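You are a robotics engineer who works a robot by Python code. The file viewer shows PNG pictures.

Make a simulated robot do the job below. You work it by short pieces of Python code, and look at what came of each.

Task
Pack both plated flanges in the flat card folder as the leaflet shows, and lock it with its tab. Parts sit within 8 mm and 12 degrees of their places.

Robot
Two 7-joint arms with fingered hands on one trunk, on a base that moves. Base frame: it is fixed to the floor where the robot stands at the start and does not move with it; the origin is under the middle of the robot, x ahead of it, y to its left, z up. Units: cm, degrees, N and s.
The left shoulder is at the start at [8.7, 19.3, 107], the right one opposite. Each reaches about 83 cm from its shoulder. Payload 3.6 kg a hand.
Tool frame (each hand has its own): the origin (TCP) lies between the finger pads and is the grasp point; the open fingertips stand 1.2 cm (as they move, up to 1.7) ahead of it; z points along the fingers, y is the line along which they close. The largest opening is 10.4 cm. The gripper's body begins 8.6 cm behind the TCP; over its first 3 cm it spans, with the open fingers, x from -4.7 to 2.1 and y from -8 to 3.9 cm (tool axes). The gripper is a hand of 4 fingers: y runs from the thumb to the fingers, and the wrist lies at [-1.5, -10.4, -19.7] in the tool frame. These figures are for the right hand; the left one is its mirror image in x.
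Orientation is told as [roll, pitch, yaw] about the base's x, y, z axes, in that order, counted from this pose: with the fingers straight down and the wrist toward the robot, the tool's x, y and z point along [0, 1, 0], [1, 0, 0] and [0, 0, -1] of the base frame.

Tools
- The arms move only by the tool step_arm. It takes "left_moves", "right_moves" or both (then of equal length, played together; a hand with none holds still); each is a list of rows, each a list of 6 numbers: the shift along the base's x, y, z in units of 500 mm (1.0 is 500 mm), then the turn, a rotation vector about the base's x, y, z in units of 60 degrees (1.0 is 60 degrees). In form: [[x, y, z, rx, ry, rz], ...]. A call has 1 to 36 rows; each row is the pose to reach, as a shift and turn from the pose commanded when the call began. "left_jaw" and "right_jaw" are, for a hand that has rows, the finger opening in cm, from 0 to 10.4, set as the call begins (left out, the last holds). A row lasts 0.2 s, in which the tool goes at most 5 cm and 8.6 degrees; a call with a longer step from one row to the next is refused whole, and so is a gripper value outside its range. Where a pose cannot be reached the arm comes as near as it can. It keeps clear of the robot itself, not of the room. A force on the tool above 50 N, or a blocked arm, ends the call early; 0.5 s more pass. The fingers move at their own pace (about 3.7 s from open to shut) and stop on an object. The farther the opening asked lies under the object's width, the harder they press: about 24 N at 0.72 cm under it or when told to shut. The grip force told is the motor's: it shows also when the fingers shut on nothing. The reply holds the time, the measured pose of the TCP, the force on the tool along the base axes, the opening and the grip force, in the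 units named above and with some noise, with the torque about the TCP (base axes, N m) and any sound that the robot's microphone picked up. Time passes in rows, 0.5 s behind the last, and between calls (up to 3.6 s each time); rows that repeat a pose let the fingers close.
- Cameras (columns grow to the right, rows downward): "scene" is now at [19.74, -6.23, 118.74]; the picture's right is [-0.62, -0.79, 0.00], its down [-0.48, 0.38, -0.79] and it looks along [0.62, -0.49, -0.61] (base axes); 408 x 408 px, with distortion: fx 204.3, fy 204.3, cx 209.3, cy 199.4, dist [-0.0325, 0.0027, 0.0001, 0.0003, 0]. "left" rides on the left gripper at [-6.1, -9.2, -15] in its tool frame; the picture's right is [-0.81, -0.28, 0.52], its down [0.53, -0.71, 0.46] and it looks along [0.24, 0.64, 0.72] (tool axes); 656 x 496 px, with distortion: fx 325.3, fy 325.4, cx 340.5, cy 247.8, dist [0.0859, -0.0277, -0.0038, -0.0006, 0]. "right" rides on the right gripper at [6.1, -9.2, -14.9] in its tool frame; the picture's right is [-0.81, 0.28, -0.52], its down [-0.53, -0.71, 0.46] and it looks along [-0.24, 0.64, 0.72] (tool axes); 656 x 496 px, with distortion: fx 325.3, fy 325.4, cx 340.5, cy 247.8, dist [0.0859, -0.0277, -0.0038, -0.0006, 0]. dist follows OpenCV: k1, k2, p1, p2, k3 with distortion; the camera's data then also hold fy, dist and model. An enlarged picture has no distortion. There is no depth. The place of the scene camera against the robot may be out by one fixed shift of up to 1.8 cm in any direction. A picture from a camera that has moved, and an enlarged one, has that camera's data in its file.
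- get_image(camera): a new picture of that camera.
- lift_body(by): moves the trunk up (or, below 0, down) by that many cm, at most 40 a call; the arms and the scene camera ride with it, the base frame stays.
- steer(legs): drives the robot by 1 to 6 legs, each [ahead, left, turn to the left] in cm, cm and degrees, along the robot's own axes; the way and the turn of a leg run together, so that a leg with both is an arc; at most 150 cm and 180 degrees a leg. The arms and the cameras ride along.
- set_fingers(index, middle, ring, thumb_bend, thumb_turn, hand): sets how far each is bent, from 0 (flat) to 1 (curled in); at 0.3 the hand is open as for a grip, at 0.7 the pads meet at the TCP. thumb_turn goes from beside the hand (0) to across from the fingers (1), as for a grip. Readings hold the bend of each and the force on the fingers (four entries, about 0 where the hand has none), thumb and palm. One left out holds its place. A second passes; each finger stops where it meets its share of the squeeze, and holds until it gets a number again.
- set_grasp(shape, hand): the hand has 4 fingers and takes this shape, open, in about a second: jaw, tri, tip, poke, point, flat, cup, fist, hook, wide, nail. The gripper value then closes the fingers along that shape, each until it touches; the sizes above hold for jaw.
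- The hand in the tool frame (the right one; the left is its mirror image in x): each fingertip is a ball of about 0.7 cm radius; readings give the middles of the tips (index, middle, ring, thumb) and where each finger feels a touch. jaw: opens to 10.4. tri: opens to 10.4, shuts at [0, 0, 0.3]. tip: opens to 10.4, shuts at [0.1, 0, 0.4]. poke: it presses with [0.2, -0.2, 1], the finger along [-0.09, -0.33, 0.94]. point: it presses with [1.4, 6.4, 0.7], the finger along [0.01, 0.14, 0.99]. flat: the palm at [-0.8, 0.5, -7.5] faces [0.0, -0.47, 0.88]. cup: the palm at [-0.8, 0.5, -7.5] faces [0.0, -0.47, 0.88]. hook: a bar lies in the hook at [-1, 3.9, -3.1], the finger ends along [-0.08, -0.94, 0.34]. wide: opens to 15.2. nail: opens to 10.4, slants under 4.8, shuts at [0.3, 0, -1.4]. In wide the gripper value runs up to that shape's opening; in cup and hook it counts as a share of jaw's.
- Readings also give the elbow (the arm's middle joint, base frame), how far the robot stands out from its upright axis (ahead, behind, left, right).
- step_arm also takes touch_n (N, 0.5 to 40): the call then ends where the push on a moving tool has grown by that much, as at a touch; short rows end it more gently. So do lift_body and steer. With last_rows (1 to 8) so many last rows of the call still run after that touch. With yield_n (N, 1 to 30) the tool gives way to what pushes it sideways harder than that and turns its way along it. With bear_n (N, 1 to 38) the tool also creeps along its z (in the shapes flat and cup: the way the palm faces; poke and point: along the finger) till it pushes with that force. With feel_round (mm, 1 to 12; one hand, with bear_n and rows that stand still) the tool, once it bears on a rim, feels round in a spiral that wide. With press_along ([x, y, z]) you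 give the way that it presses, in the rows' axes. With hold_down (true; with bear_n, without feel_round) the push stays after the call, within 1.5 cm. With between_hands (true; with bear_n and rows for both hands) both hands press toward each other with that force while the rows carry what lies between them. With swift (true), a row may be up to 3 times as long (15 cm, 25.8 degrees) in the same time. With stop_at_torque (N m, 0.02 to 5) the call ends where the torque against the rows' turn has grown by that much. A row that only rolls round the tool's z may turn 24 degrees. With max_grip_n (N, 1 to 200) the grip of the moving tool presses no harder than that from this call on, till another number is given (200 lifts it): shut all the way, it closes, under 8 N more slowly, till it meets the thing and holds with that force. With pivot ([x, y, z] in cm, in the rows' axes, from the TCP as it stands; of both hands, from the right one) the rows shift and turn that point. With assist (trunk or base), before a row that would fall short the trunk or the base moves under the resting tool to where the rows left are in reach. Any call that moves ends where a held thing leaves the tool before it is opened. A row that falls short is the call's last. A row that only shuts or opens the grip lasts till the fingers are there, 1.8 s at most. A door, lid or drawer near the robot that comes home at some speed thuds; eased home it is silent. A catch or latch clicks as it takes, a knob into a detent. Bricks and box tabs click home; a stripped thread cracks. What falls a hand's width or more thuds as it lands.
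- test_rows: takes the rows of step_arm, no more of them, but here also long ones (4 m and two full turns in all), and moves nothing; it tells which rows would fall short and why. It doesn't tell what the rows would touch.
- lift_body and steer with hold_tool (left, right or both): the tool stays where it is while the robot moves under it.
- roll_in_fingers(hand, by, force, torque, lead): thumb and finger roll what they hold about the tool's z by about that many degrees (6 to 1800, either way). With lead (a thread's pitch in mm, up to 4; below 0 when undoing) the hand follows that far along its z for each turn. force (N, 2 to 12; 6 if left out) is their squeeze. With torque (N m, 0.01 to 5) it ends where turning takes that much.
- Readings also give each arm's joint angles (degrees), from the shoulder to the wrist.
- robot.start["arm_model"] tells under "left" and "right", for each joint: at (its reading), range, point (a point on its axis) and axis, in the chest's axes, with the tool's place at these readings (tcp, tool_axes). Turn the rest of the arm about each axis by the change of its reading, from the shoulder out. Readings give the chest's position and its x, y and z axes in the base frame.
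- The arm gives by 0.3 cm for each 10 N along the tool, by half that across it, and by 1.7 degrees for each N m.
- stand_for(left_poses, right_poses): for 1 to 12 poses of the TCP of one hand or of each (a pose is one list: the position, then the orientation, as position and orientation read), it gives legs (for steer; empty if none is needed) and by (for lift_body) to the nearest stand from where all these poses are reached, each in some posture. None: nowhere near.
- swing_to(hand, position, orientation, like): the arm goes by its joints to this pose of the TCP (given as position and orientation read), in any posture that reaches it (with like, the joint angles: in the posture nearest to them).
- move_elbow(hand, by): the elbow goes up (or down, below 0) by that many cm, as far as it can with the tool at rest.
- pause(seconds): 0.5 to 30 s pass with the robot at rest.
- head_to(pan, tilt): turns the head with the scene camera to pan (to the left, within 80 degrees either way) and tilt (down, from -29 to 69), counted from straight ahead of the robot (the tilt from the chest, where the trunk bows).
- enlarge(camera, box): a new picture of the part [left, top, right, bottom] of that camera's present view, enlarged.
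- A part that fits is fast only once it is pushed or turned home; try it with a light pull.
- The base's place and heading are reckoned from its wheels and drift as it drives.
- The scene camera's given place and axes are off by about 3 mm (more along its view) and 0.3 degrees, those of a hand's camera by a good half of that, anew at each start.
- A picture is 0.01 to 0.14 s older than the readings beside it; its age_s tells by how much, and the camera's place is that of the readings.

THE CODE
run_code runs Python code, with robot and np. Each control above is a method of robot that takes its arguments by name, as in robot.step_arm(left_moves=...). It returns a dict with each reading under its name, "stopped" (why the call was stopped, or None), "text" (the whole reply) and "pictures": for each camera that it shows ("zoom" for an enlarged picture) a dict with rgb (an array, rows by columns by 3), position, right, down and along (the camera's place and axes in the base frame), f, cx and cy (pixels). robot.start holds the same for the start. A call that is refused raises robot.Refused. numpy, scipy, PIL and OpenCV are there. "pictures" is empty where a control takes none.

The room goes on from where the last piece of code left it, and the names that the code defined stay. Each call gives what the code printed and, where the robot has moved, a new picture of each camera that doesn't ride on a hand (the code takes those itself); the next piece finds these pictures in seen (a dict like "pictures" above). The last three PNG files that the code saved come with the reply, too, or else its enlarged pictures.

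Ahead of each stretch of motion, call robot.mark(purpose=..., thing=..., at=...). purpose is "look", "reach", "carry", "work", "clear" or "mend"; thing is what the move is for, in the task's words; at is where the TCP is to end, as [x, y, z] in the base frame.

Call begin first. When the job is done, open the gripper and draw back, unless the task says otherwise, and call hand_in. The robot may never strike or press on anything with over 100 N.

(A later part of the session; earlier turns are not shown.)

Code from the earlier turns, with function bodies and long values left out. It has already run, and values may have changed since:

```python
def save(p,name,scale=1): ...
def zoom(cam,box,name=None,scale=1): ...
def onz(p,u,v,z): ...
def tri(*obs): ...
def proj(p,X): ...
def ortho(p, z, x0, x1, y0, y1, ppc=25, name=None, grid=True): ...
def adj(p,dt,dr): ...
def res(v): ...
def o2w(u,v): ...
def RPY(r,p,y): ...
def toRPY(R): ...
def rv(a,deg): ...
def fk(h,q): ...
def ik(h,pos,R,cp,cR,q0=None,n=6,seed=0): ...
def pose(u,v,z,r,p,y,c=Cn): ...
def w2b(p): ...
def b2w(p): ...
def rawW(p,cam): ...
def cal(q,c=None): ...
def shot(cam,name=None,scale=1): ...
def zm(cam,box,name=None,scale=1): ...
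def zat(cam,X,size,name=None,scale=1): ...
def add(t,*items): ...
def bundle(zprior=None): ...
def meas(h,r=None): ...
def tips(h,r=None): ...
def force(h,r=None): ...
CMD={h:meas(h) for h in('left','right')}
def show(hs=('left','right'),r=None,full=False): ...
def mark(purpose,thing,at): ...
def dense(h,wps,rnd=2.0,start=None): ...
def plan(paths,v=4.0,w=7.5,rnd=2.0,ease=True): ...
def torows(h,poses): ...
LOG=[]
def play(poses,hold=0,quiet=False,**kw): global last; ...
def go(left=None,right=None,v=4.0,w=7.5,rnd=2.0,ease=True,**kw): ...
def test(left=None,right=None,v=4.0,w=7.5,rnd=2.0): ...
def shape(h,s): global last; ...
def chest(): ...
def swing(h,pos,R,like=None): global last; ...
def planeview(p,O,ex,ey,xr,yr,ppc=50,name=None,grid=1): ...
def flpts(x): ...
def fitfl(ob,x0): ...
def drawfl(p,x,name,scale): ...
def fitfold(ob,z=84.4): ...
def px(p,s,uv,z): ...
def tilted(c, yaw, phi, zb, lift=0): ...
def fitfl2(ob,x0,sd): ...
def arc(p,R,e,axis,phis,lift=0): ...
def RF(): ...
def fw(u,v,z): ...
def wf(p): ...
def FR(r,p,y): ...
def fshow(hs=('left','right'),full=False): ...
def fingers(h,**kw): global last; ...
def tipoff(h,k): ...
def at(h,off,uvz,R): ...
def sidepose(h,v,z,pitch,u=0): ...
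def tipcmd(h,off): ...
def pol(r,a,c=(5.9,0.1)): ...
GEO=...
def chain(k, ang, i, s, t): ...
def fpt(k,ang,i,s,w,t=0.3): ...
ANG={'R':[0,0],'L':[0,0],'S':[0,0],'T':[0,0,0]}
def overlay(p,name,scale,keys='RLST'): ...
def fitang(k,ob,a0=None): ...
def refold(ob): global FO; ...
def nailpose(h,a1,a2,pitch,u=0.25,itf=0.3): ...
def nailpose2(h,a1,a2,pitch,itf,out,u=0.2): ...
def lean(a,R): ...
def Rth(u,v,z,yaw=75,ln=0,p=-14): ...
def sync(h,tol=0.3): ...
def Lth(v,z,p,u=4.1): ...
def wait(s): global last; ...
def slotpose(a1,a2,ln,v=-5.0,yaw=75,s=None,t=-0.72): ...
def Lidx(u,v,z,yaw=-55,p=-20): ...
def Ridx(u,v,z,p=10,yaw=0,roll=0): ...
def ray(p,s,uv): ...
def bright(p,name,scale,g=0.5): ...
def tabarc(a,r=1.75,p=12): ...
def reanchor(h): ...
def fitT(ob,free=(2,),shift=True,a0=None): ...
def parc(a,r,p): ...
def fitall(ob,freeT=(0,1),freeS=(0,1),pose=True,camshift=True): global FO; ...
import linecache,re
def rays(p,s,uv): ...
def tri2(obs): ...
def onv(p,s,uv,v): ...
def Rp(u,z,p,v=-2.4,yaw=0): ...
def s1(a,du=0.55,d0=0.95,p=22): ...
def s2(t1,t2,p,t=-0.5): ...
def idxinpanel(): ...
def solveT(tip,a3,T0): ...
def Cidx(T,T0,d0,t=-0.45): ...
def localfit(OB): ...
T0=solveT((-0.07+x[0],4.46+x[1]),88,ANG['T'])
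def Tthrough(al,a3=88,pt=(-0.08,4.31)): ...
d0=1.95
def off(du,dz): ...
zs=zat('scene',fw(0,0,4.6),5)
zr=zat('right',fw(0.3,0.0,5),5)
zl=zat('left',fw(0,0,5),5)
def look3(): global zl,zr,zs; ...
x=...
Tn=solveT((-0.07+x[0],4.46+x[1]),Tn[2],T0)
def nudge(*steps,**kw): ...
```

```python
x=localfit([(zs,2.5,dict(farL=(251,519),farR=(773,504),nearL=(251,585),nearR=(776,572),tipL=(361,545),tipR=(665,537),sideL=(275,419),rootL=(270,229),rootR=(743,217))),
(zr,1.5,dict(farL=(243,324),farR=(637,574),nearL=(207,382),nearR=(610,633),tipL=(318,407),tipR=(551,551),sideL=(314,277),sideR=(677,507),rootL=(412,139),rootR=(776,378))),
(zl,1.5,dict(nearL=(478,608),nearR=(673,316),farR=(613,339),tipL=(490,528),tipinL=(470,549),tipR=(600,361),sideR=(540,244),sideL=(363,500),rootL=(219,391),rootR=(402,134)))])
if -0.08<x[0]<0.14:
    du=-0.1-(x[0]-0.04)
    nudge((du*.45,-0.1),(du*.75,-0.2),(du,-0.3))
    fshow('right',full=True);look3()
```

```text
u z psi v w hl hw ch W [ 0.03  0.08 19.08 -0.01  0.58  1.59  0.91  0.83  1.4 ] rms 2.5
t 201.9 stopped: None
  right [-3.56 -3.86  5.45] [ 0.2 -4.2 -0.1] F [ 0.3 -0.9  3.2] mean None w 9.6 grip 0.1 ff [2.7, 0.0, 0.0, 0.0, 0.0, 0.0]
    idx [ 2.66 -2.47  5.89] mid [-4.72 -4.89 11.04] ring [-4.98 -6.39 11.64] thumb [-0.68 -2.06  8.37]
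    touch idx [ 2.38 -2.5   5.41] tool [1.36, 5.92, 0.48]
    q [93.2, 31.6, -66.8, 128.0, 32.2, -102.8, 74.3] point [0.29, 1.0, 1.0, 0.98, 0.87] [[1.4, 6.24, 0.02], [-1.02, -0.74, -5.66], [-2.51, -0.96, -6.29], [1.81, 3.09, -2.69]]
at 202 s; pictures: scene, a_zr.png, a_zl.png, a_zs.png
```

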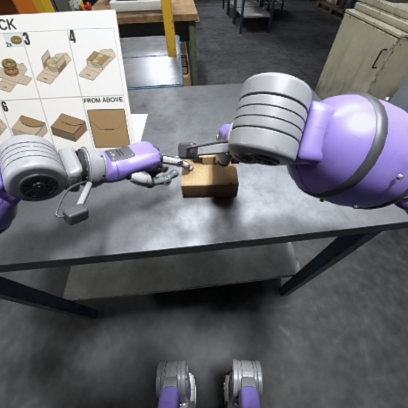

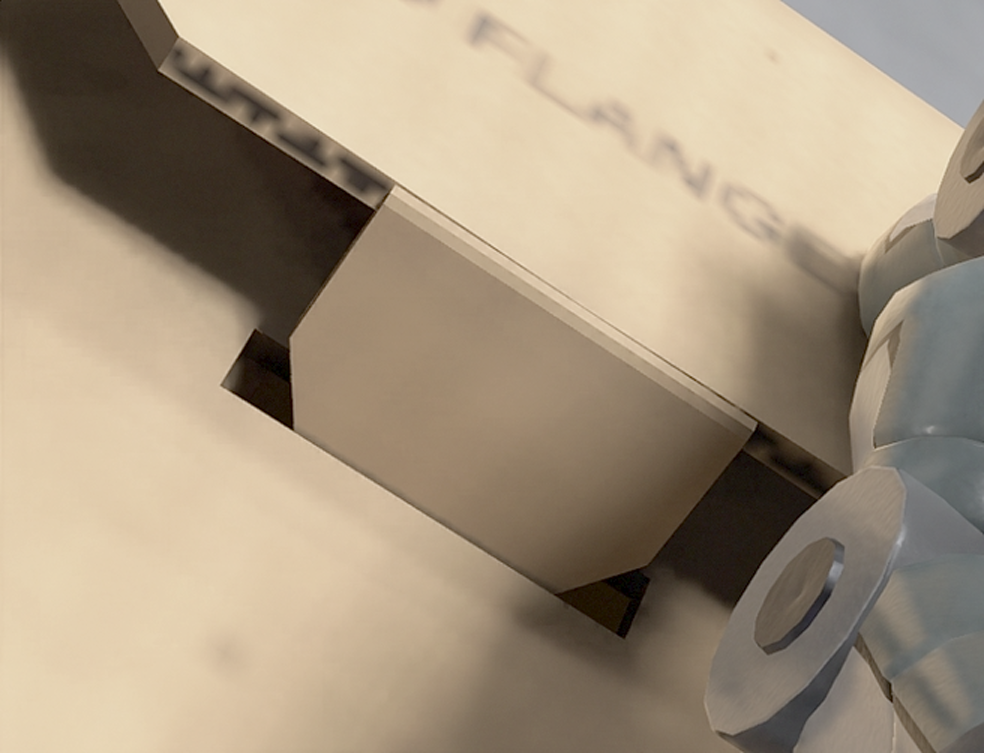

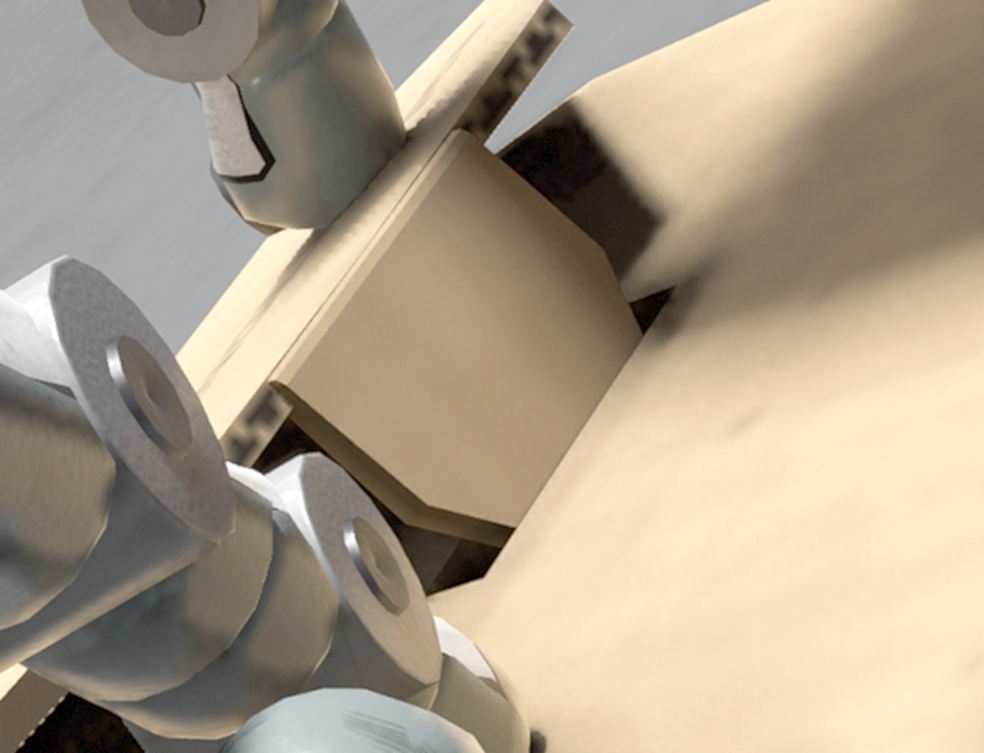

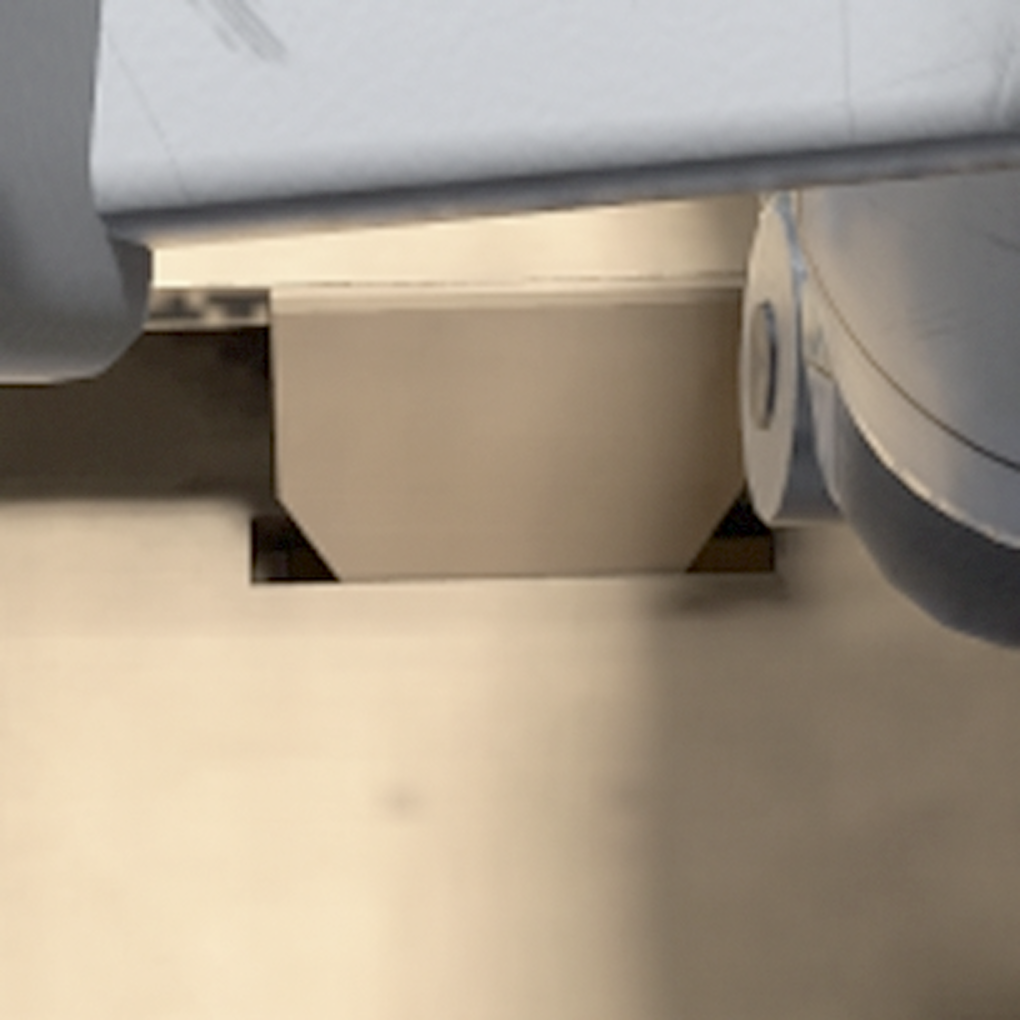

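```python
mark('work','tab of the folder',CMD['right'][0]+RF()@[-0.47,0,-1.0])
nudge((-0.1,-0.12),(-0.22,-0.3),(-0.33,-0.52),(-0.41,-0.73),(-0.45,-0.9),(-0.47,-1.0))
fshow(full=True)
zr=zat('right',fw(0.8,0.5,4.6),8);bright(zr,'a_zr.png',1.5,0.7)
zl=zat('left',fw(0,0,4.6),6);bright(zl,'a_zl.png',1.5,0.7)
```

```text
t 203.6 stopped: None
  > heard: click
  left [-3.92  9.71  2.38] [ -0.2 -21.6 -53.8] F [-0.4  0.4  4. ] mean None w 9.6 grip 0.1 ff [3.4, 0.1, 0.0, 0.1, 0.1, 0.0]
    idx [-1.58  4.21  4.7 ] mid [-4.78 12.61  7.51] ring [-3.73 13.76  7.89] thumb [-4.16  7.12  6.01]
    touch idx [-1.6   4.13  4.15] tool [-1.43, 6.11, 0.52]
    q [71.3, 62.5, -53.8, 126.2, 61.2, -35.5, 6.9] point [0.29, 1.0, 1.0, 0.98, 0.88] [[-1.37, 6.27, -0.01], [0.99, -0.76, -5.82], [2.52, -0.91, -6.29], [-1.74, 3.15, -2.65]]
  right [-4.05 -3.97  4.48] [ 0.2 -4.4 -0.1] F [ 0.  -0.5  3.5] mean None w 0.01 grip 0.0 ff [3.6, 0.1, 0.0, 0.1, 0.0, 0.0]
    idx [ 2.35 -2.57  5.08] mid [-5.22 -5.01 10.06] ring [-5.49 -6.5  10.67] thumb [-1.17 -2.18  7.41]
    touch idx [ 2.34 -2.56  4.62] tool [1.42, 6.38, 0.36]
    q [92.7, 32.4, -68.7, 128.8, 31.0, -101.7, 75.6] point [0.27, 1.0, 1.0, 0.98, 0.87] [[1.41, 6.42, -0.1], [-1.02, -0.74, -5.66], [-2.51, -0.96, -6.29], [1.81, 3.09, -2.69]]
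at 204 s; pictures: scene, a_zr.png, a_zl.png
```

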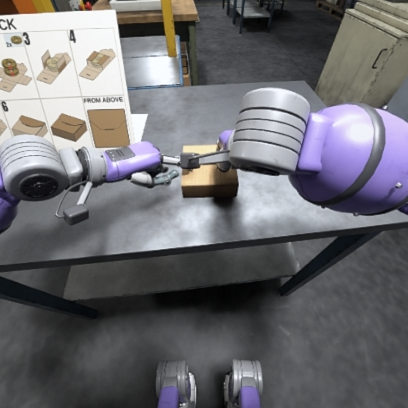

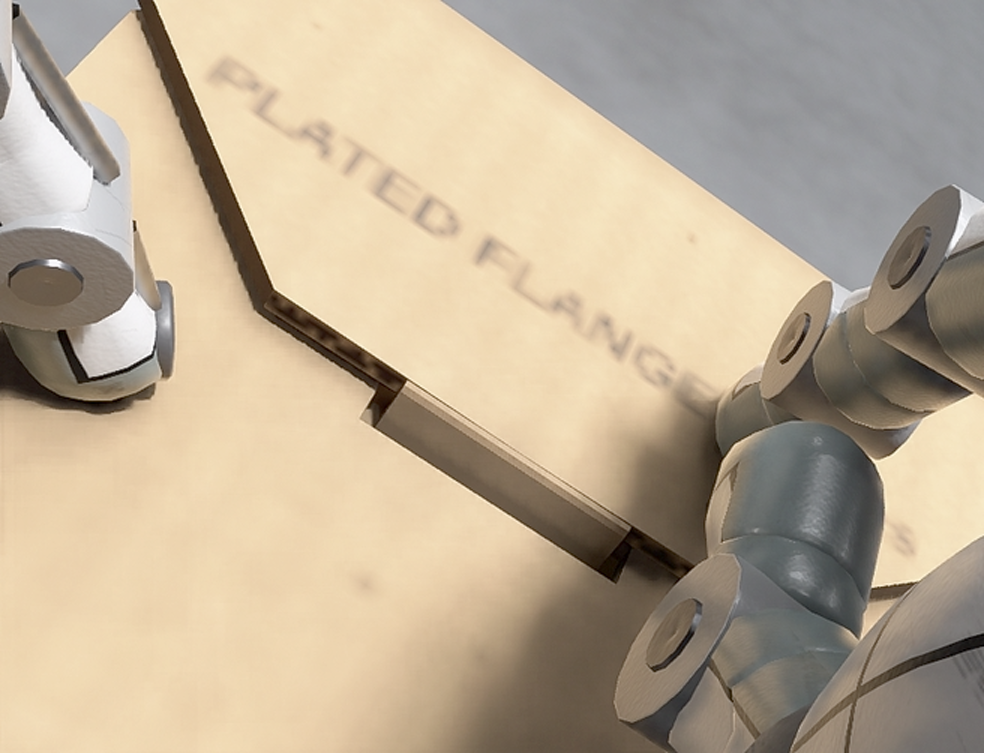

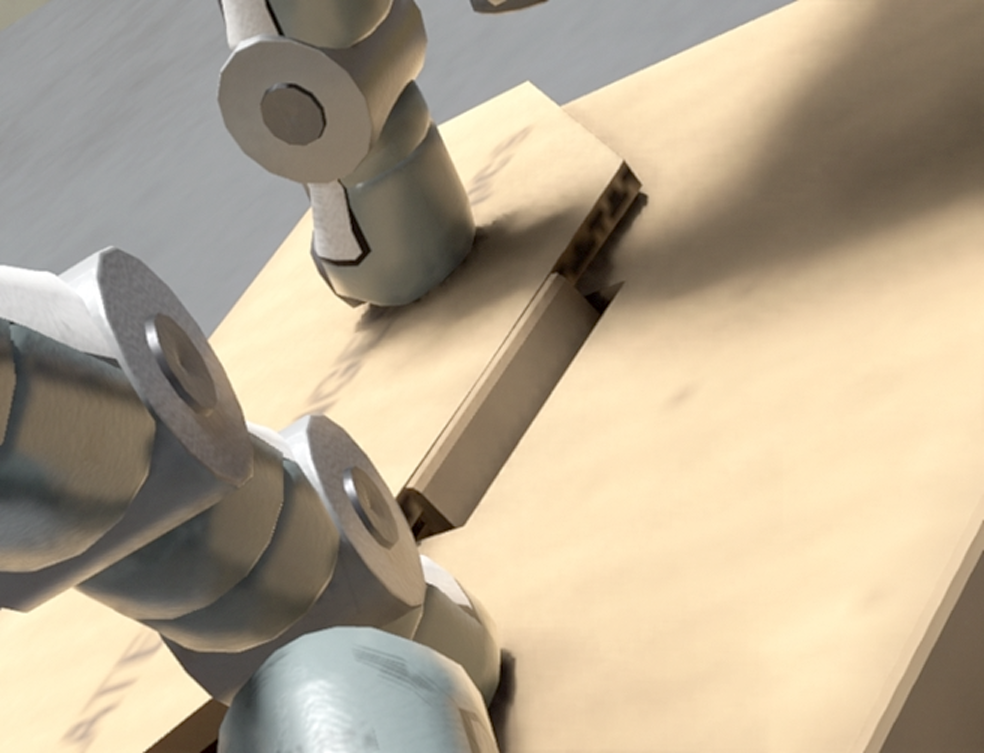

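```python
mark('work','tab of the folder',CMD['right'][0]+RF()@[-0.12,0,-0.4])
nudge((-0.06,-0.2),(-0.12,-0.4))
fshow('right')
mark('clear','tab flap of the folder',CMD['right'][0]+RF()@[0.3,0,1.6])
nudge((0.1,0.2),(0.22,0.5),(0.3,0.9),(0.3,1.35),(0.3,1.6))
fshow()
zr=zat('right',fw(0.8,0.5,4.6),8);bright(zr,'a_zr.png',1.5,0.7)
zl=zat('left',fw(0,0,4.6),6);bright(zl,'a_zl.png',1.5,0.7)
```

```text
t 204.5 stopped: None
  right [-4.   -3.8   4.44] [ 0.3 -5.  -0.1] F [ 0.2 -0.4  7.6] mean None w 0.01 grip 0.1 ff [6.7, 0.1, 0.0, 0.1, 0.0, 0.1]
    idx [ 2.39 -2.4   5.11] mid [-5.23 -4.85 10.01] ring [-5.51 -6.34 10.61] thumb [-1.16 -2.01  7.4 ]
    touch idx [ 2.42 -2.42  4.59] tool [1.39, 6.41, 0.42]
t 206.1 stopped: None
  left [-3.81  9.66  2.29] [ -0.2 -21.5 -53.8] F [-0.8 -0.7  2.7] mean None w 9.6 grip 0.1 ff [3.0, 0.0, 0.0, 0.1, 0.0, 0.1]
    idx [-1.47  4.14  4.71] mid [-4.67 12.55  7.42] ring [-3.62 13.71  7.8 ] thumb [-4.05  7.06  5.92]
    touch idx [-1.5   4.14  4.1 ] tool [-1.4, 6.08, 0.45]
  right [-3.84 -3.92  5.71] [-0.1 -4.   0. ] F [0.1 0.4 0.7] mean None w 9.61 grip 0.0 ff [0.1, 0.0, 0.0, 0.1, 0.0, 0.1]
    idx [ 2.46 -2.64  6.14] mid [-4.97 -4.93 11.31] ring [-5.23 -6.42 11.92] thumb [-0.94 -2.11  8.61]
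at 206 s; pictures: scene, a_zr.png, a_zl.png
```

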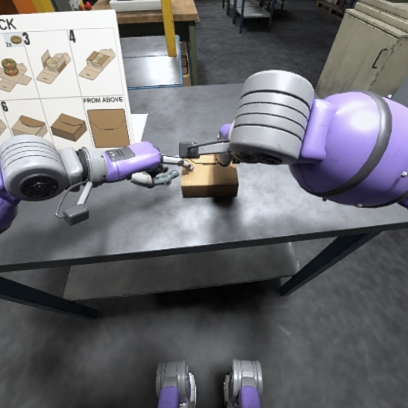

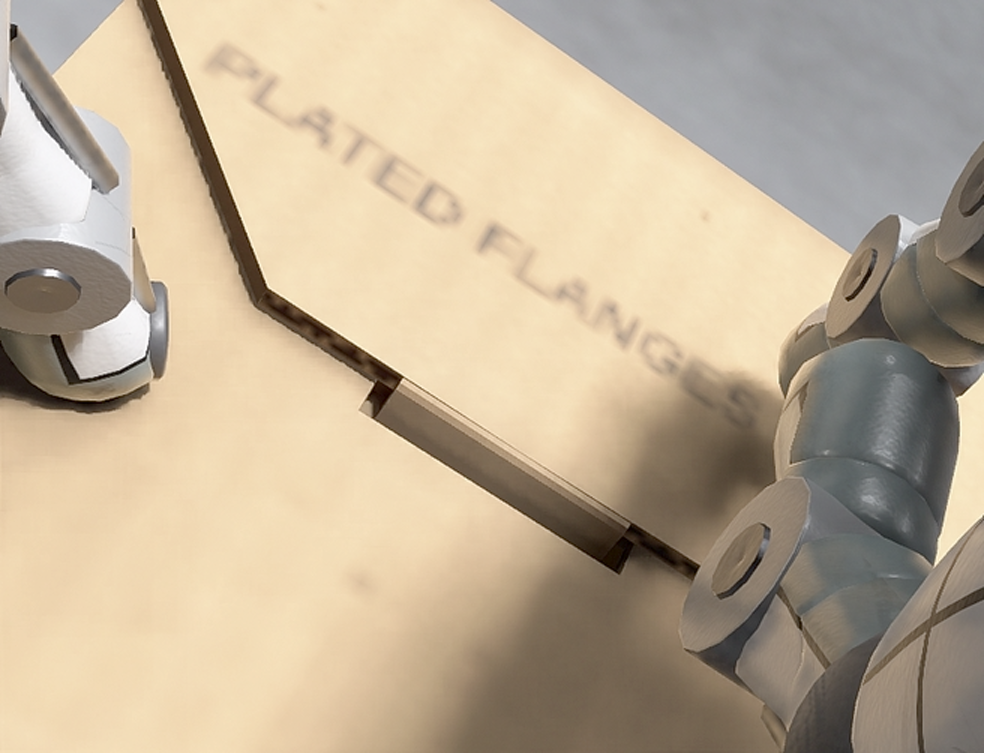

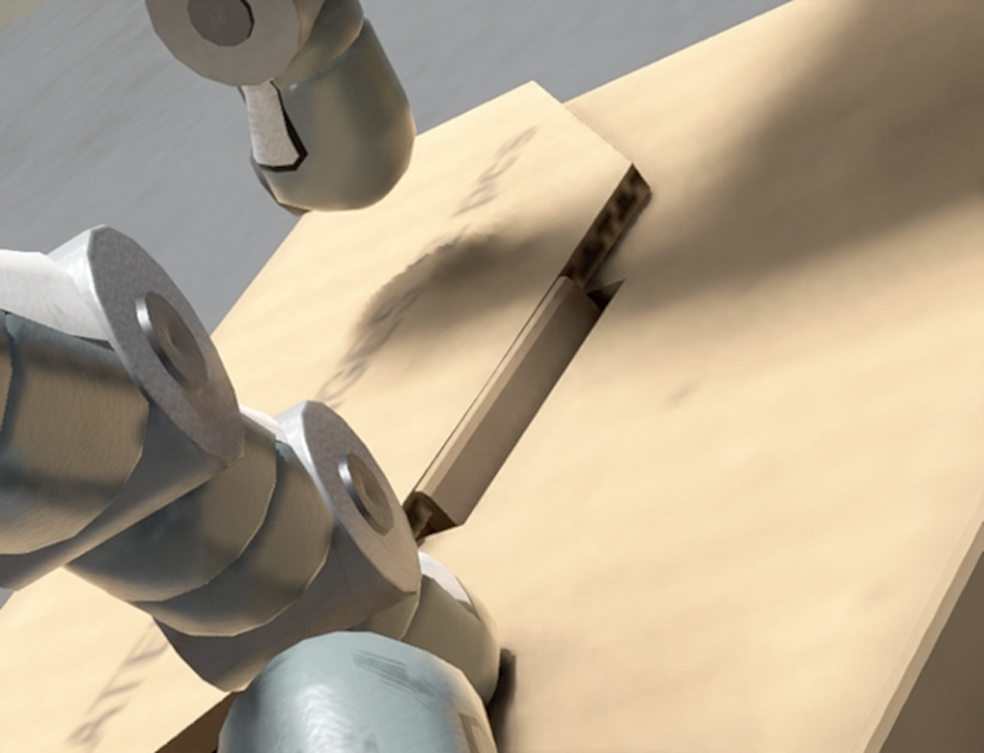

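```python
pL,RL=CMD['left'];pR,RR=CMD['right']
wl=[(pL+[0,0,1.5],RL),(pL+RF()@[-0.5,3,6],RL),(pL+RF()@[-1,11,10],RL)]
wr=[(pR+[0,0,1.5],RR),(pR+RF()@[0,-3,5],RR),(pR+RF()@[0.5,-13,8],RR)]
test(left=wl,right=wr,v=2.5)
ps=plan({'left':wl,'right':wr},2.5,7.5,1.0)
ps['left']=[(pL+[0,0,0.2],RL),(pL+[0,0,0.5],RL)]+ps['left'];ps['right']=[(pR+[0,0,0.2],RR),(pR+[0,0,0.5],RR)]+ps['right']
t=robot.test_rows(**{h+'_moves':torows(h,p) for h,p in ps.items()})['text']
if t.startswith('every row'):
    mark('clear','locked folder',wr[-1][0])
    play(ps,quiet=True)
fshow(full=True)
zs=zat('scene',fw(0,0,3),18);save(zs,'a_zs.png',2.5)
zr=zat('right',fw(0,0,3),18);save(zr,'a_zr.png',1.5)
zl=zat('left',fw(0,0,3),18);save(zl,'a_zl.png',1.5)
```

```text
9 ['every row is in reach', 'left fingertips at the last pose, as now bent (base frame): [[56.6, -24.8, 98.6], [57.1, -15.9, 101.4], [58.5, -15.2, 101.8], [55.5, -21.0, 99.9]]', 'right fingertips at the last pose, as now bent (base frame): [[48.9, -54.9, 98.1], [41.3, -54.1, 103.3], [40.4, -55.3, 103.9], [46.1, -53.1, 100.6]]']
t 208.8 stopped: None
  left [-4.85 20.69 12.13] [ -0.  -21.1 -53.6] F [-0.   0.3  0.7] mean None w 0.0 grip 0.1 ff [0.1, 0.0, 0.0, 0.0, 0.0, 0.0]
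    idx [-2.57 15.2  14.38] mid [-5.72 23.54 17.29] ring [-4.68 24.69 17.67] thumb [-5.08 18.06 15.74]
    q [75.1, 85.3, -43.3, 125.7, 106.0, -36.2, -21.9] point [0.29, 1.0, 1.0, 0.98, 0.88] [[-1.42, 6.2, -0.02], [0.99, -0.76, -5.82], [2.52, -0.91, -6.29], [-1.74, 3.15, -2.65]]
  right [ -3.29 -16.6   13.71] [-0. -4.  0.] F [-0.4 -0.3  0. ] mean None w 9.61 grip 0.1 ff [0.0, 0.0, 0.1, 0.0, 0.1, 0.1]
    idx [  3.   -15.32  14.14] mid [ -4.42 -17.62  19.3 ] ring [ -4.69 -19.11  19.92] thumb [ -0.4  -14.79  16.61]
    q [96.2, 54.2, -49.3, 132.1, 53.4, -96.5, 60.3] point [0.29, 1.0, 1.0, 0.98, 0.87] [[1.28, 6.31, 0.01], [-1.02, -0.74, -5.66], [-2.51, -0.96, -6.29], [1.81, 3.09, -2.69]]
at 209 s; pictures: scene, a_zs.png, a_zr.png, a_zl.png
```

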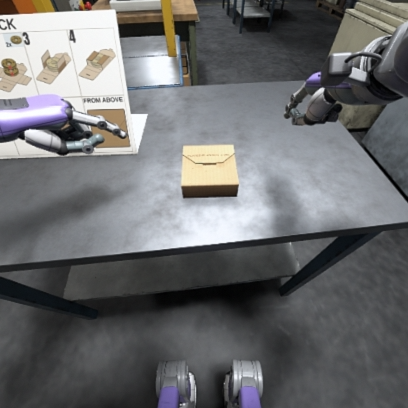

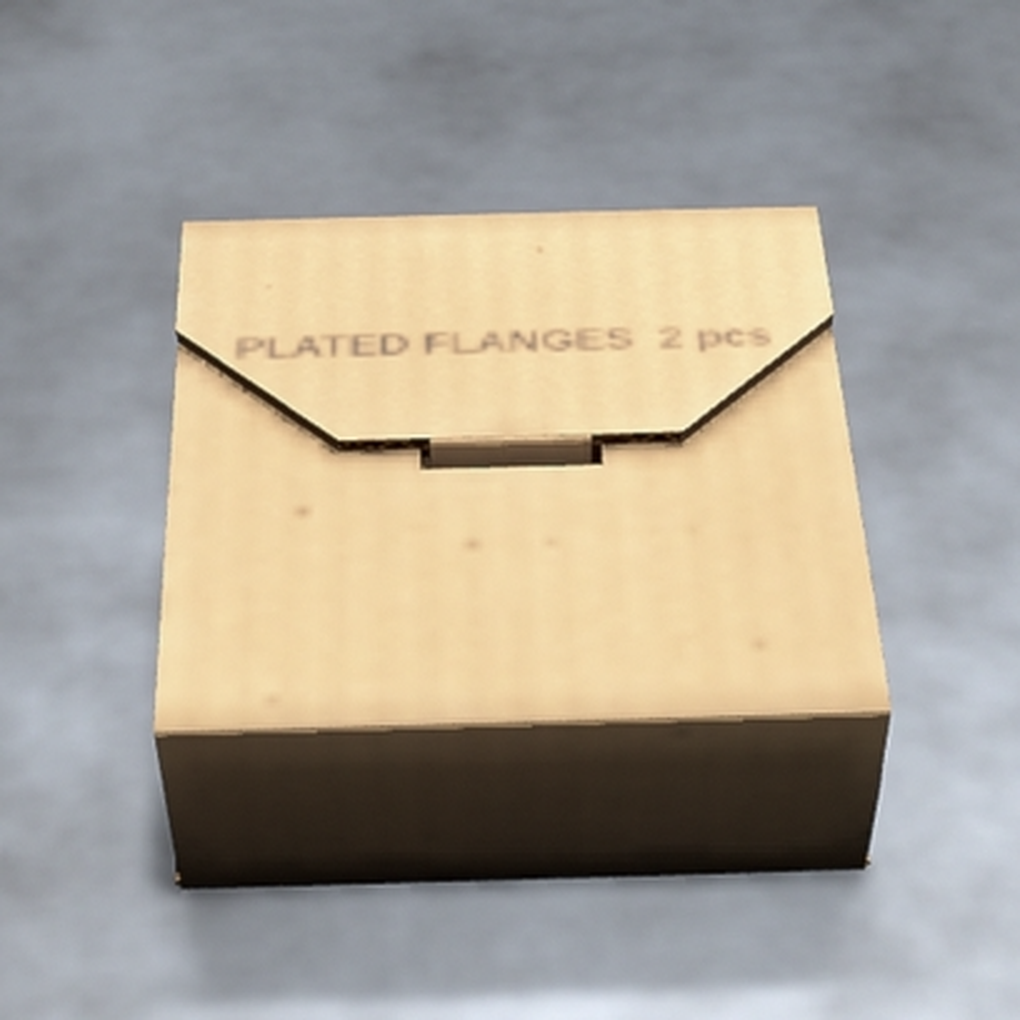

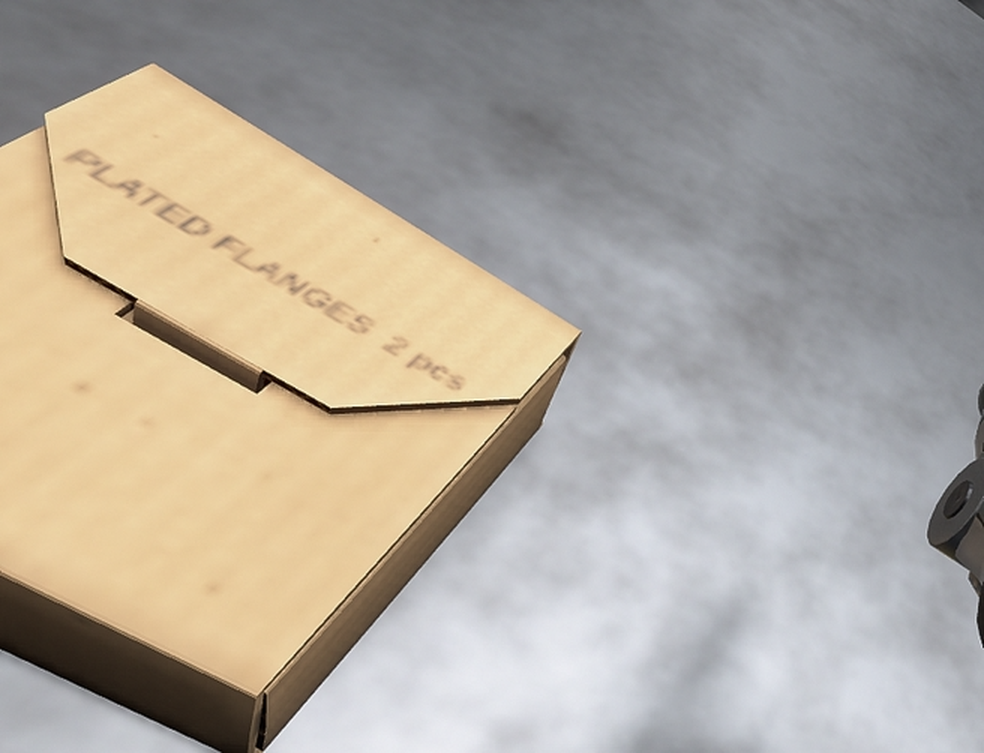

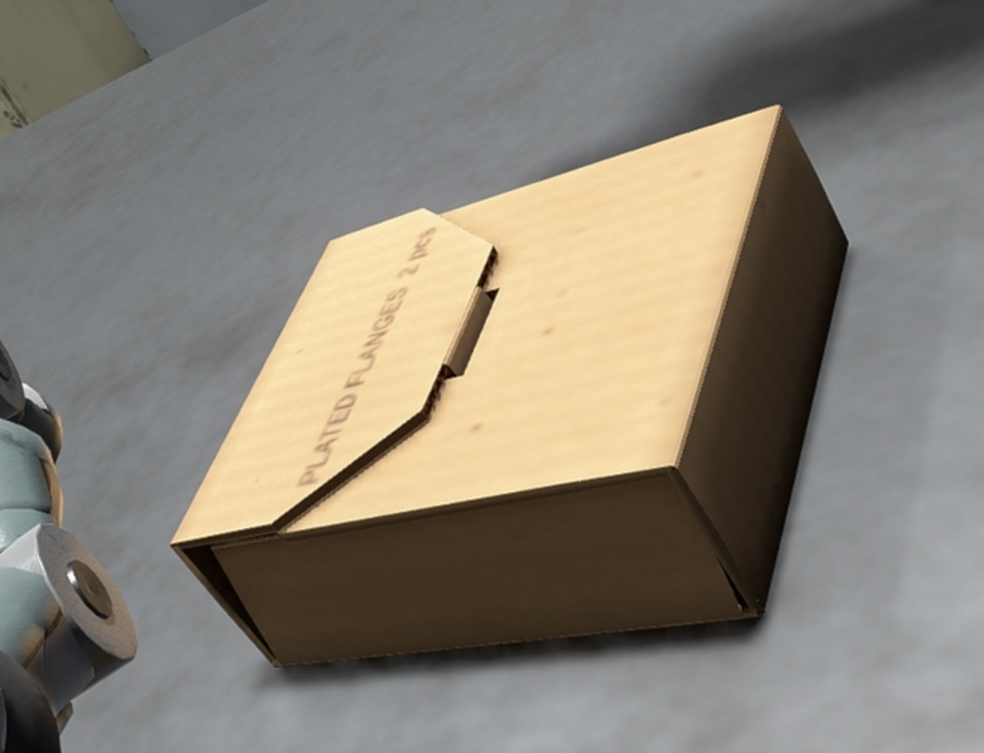

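```python
mark('clear','locked folder',CMD['right'][0])
shape('right','jaw');shape('left','jaw')
fshow(full=False)
print(GEO['L'],GEO['R'])
zs=zat('scene',fw(0,0,3),18);zr=zat('right',fw(0,0,3),18);zl=zat('left',fw(0,0,3),18)
ANG.update(L=[90,90],R=[90,90],S=[90,90],T=[90,90,90])
overlay(zs,'a_zs.png',2.5,'ST');overlay(zr,'a_zr.png',1.5,'RT');
zl2=dict(zl);zl2['rgb']=(255*(zl['rgb']/255.)**0.55).astype(np.uint8);overlay(zl2,'a_zl.png',1.5,'LT')
```

```text
t 210.9 stopped: None
  left [-4.89 20.7  12.14] [ -0.1 -21.  -53.6] F [-0.7 -0.7  0. ] mean None w 9.36 grip 0.0 ff [0.1, 0.0, 0.0, 0.0, 0.0, 0.0]
    idx [-2.04 15.87 14.01] mid [-1.16 17.43 13.54] ring [ 0.17 18.31 13.84] thumb [-7.88 24.41  9.89]
  right [ -3.3  -16.59  13.72] [-0.1 -4.   0. ] F [ 1.1 -0.4  0. ] mean None w 9.64 grip 0.1 ff [0.0, 0.0, 0.1, 0.0, 0.0, 0.0]
    idx [  2.61 -15.88  13.83] mid [  2.59 -17.69  13.69] ring [  2.76 -19.25  14.15] thumb [ -9.37 -16.46  13.15]
{'d': (0, 1), 'c': [5.9, 9.6], 'pan': [[(5.9, 5.7), (9.6, 5.7)], [(9.6, 5.7), (13.55, 5.1)]]} {'d': (0, -1), 'c': [5.9, 9.6], 'pan': [[(5.9, 5.7), (9.6, 5.7)], [(9.6, 5.7), (13.55, 5.1)]]}
at 213 s; pictures: scene, a_zs.png, a_zr.png, a_zl.png
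```

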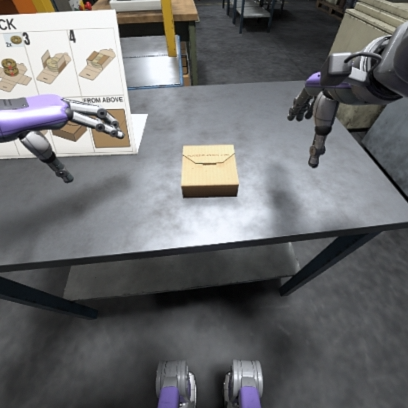

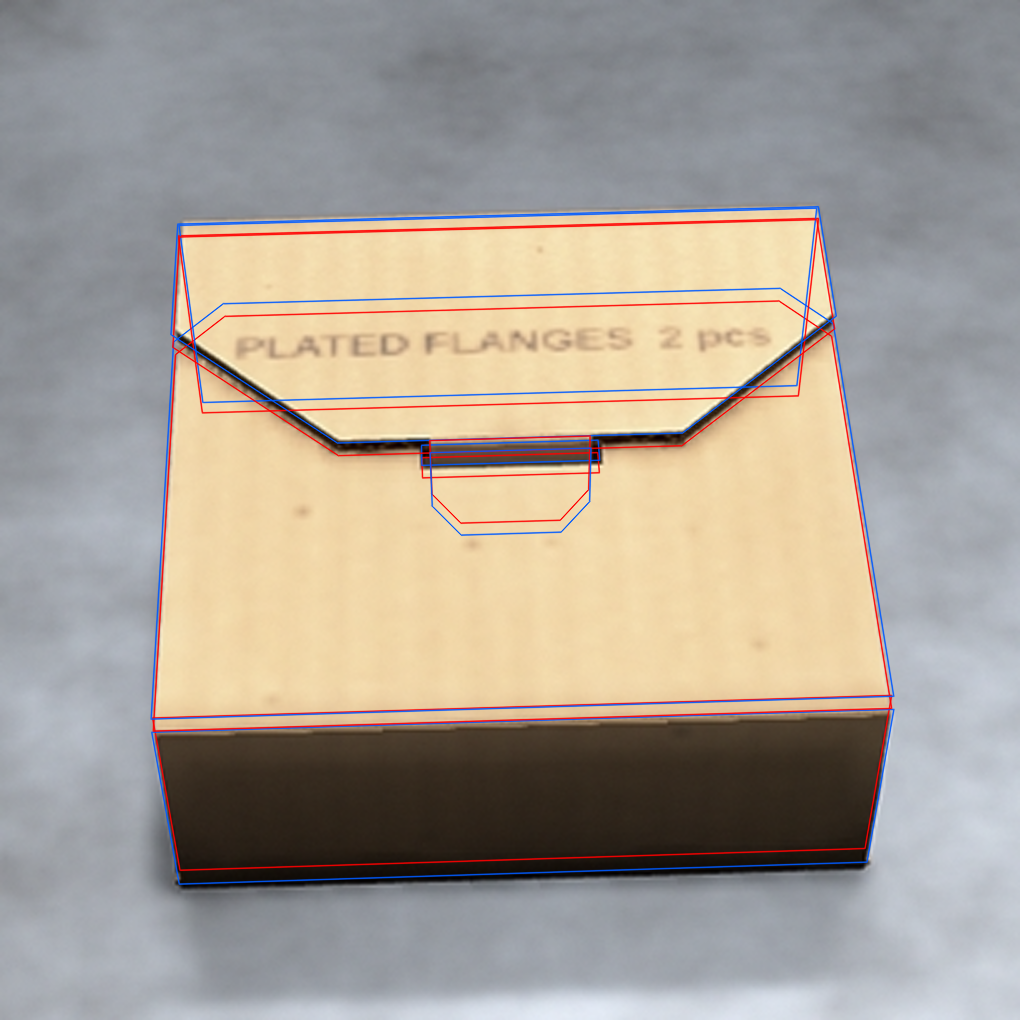

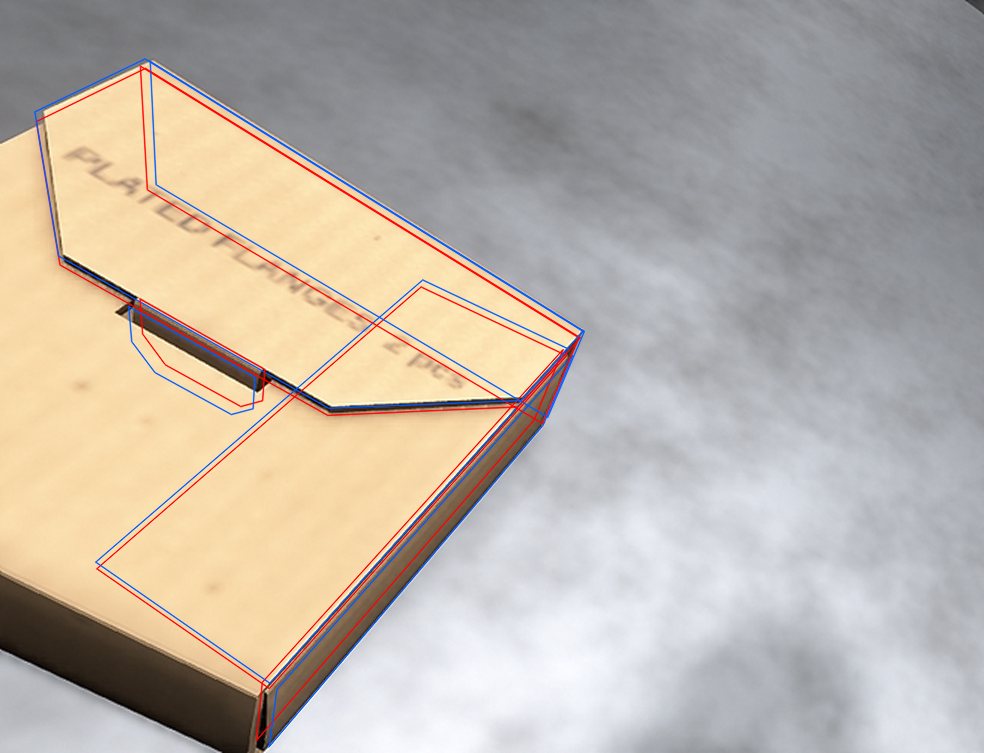

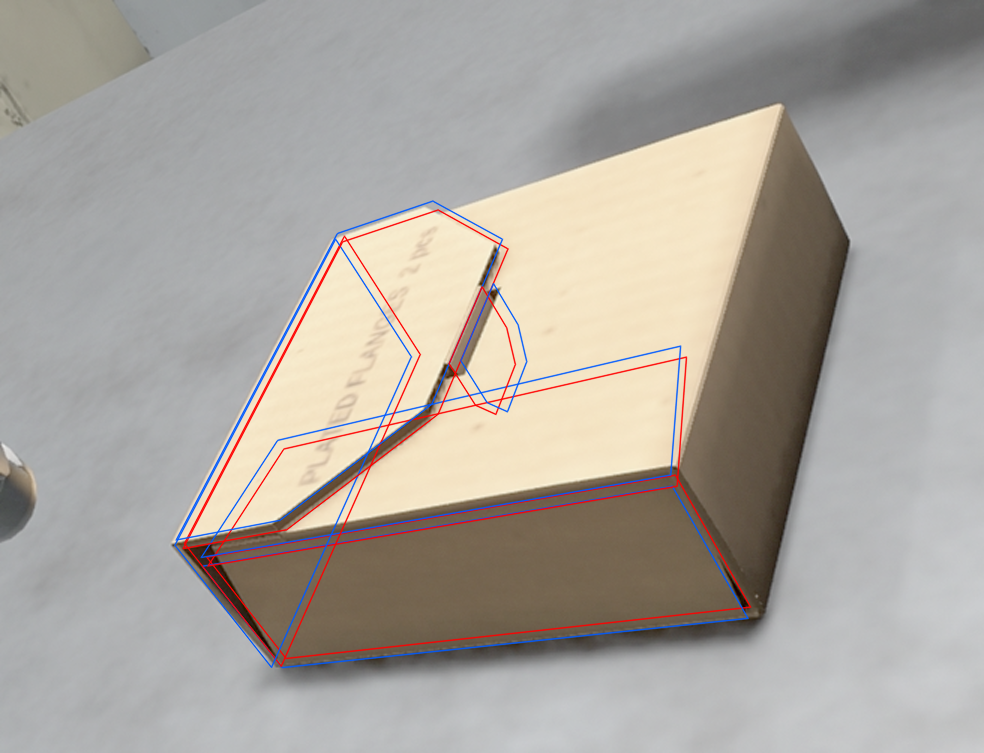

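```python
za=zat('left',fw(5.5,5.8,2.3),7);bright(za,'a_1.png',1.5,0.45)
zb=zat('left',fw(-5.5,5.8,2.1),6);bright(zb,'a_2.png',1.5,0.45)
zc=zat('right',fw(-5.5,-5.8,2.3),7);bright(zc,'a_3.png',1.5,0.45)
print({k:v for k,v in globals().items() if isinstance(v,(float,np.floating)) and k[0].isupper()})
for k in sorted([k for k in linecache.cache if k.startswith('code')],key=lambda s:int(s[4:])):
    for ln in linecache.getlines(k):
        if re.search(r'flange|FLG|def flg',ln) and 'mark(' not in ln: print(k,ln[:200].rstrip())
```

```text
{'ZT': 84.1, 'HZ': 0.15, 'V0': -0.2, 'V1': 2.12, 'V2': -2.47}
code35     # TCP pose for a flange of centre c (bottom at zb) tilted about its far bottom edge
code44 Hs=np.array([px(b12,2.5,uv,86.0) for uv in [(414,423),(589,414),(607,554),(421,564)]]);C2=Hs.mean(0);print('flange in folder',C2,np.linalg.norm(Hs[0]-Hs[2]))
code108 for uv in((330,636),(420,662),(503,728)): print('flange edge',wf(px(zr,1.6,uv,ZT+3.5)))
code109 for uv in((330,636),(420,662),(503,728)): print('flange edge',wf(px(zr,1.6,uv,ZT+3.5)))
at 218 s; pictures: a_1.png, a_2.png, a_3.png
```

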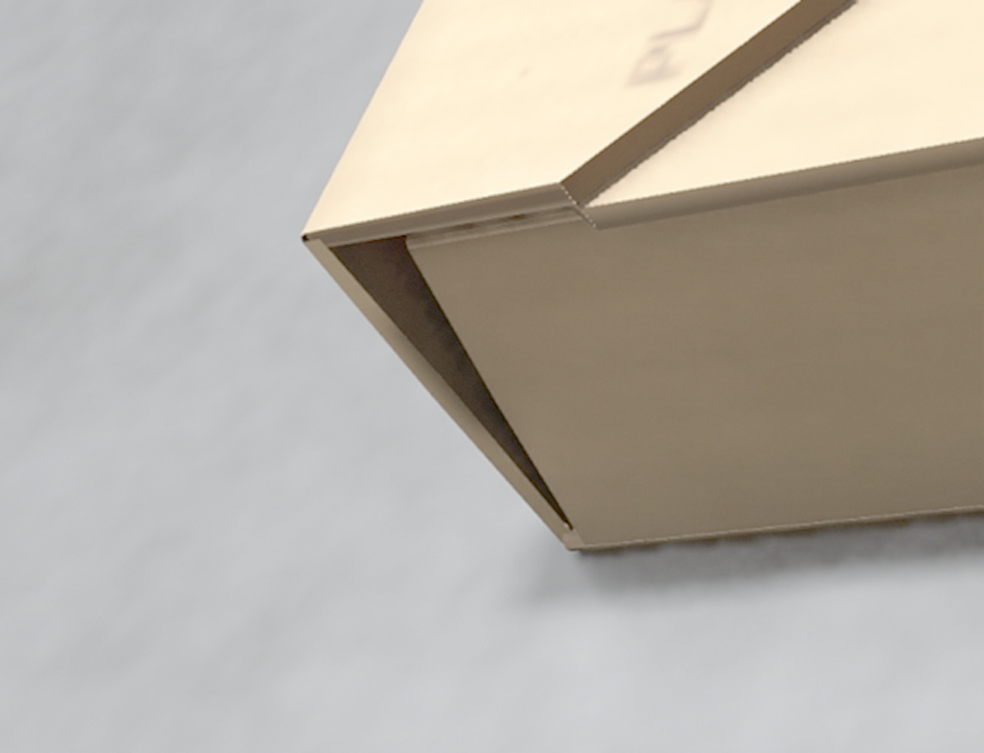

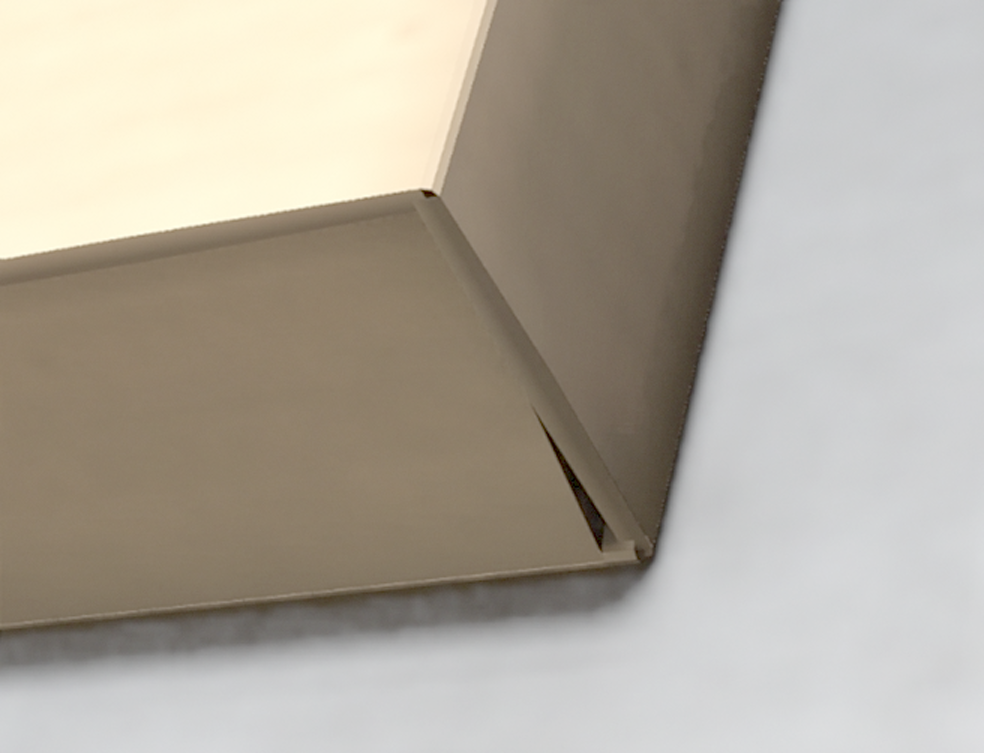

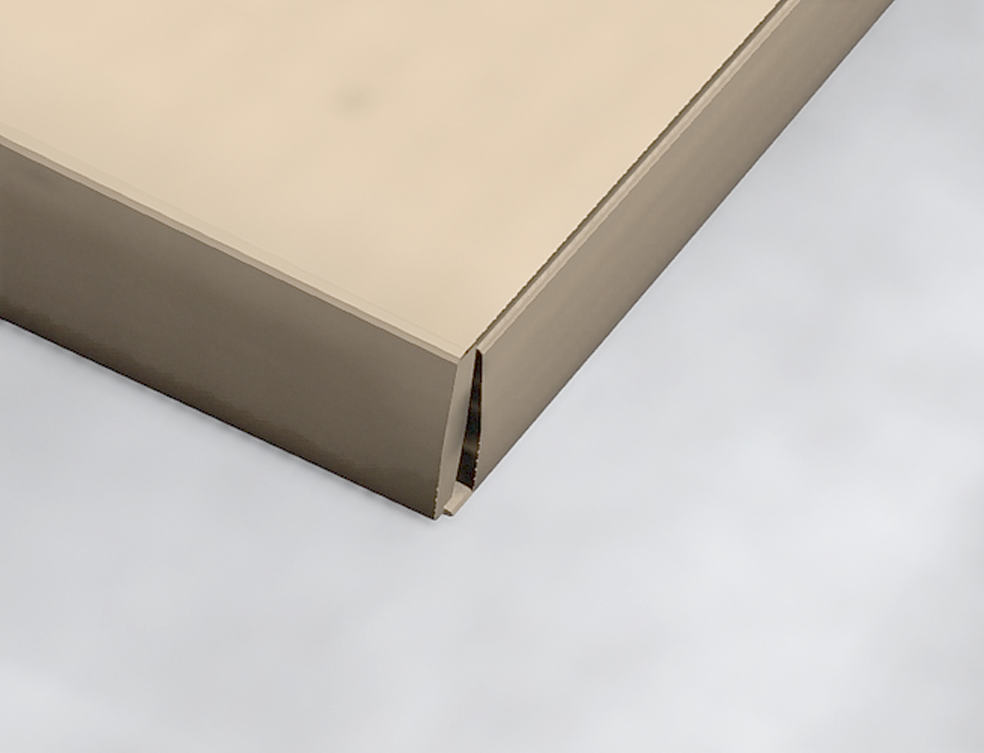

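```python
def wall_lean(p,bot,top,v):
    B=onv(p,1.5,bot,v);o,d=rays(p,1.5,top);o=wf(o);d=RF().T@d;Tp=o+d*(B[0]-o[0])/d[0]
    return B.round(2),Tp.round(2),round(np.degrees(np.arctan2(Tp[1]-B[1],Tp[2]-B[2])),1)
print('left wall far',wall_lean(za,(583,544),(407,250),6.15))
print('tab wall edge (ref)',wall_lean(za,(562,541),(305,241),6.1))
print('left wall near',wall_lean(zb,(602,553),(531,403),6.15))
print('slot wall edge (ref)',wall_lean(zb,(654,545),(439,197),6.1))
print('right wall',wall_lean(zc,(476,488),(483,354),-6.05))
print('slot wall edge (ref)',wall_lean(zc,(434,519),(457,363),-6.0))
p=shot('scene','a_scene.png',2)
```

```text
left wall far (array([5.53, 6.15, 0.37]), array([5.53, 5.6 , 3.92]), np.float64(-8.8))
tab wall edge (ref) (array([5.79, 6.1 , 0.39]), array([5.79, 6.3 , 4.82]), np.float64(2.6))
left wall near (array([-5.76,  6.15,  0.39]), array([-5.76,  5.95,  1.92]), np.float64(-7.2))
slot wall edge (ref) (array([-6.14,  6.1 ,  0.36]), array([-6.14,  6.34,  4.47]), np.float64(3.4))
right wall (array([-5.83, -6.05,  0.23]), array([-5.83, -5.97,  3.75]), np.float64(1.3))
slot wall edge (ref) (array([-6.31, -6.  ,  0.56]), array([-6.31, -6.07,  4.81]), np.float64(-0.9))
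at 220 s; pictures: a_scene.png
```

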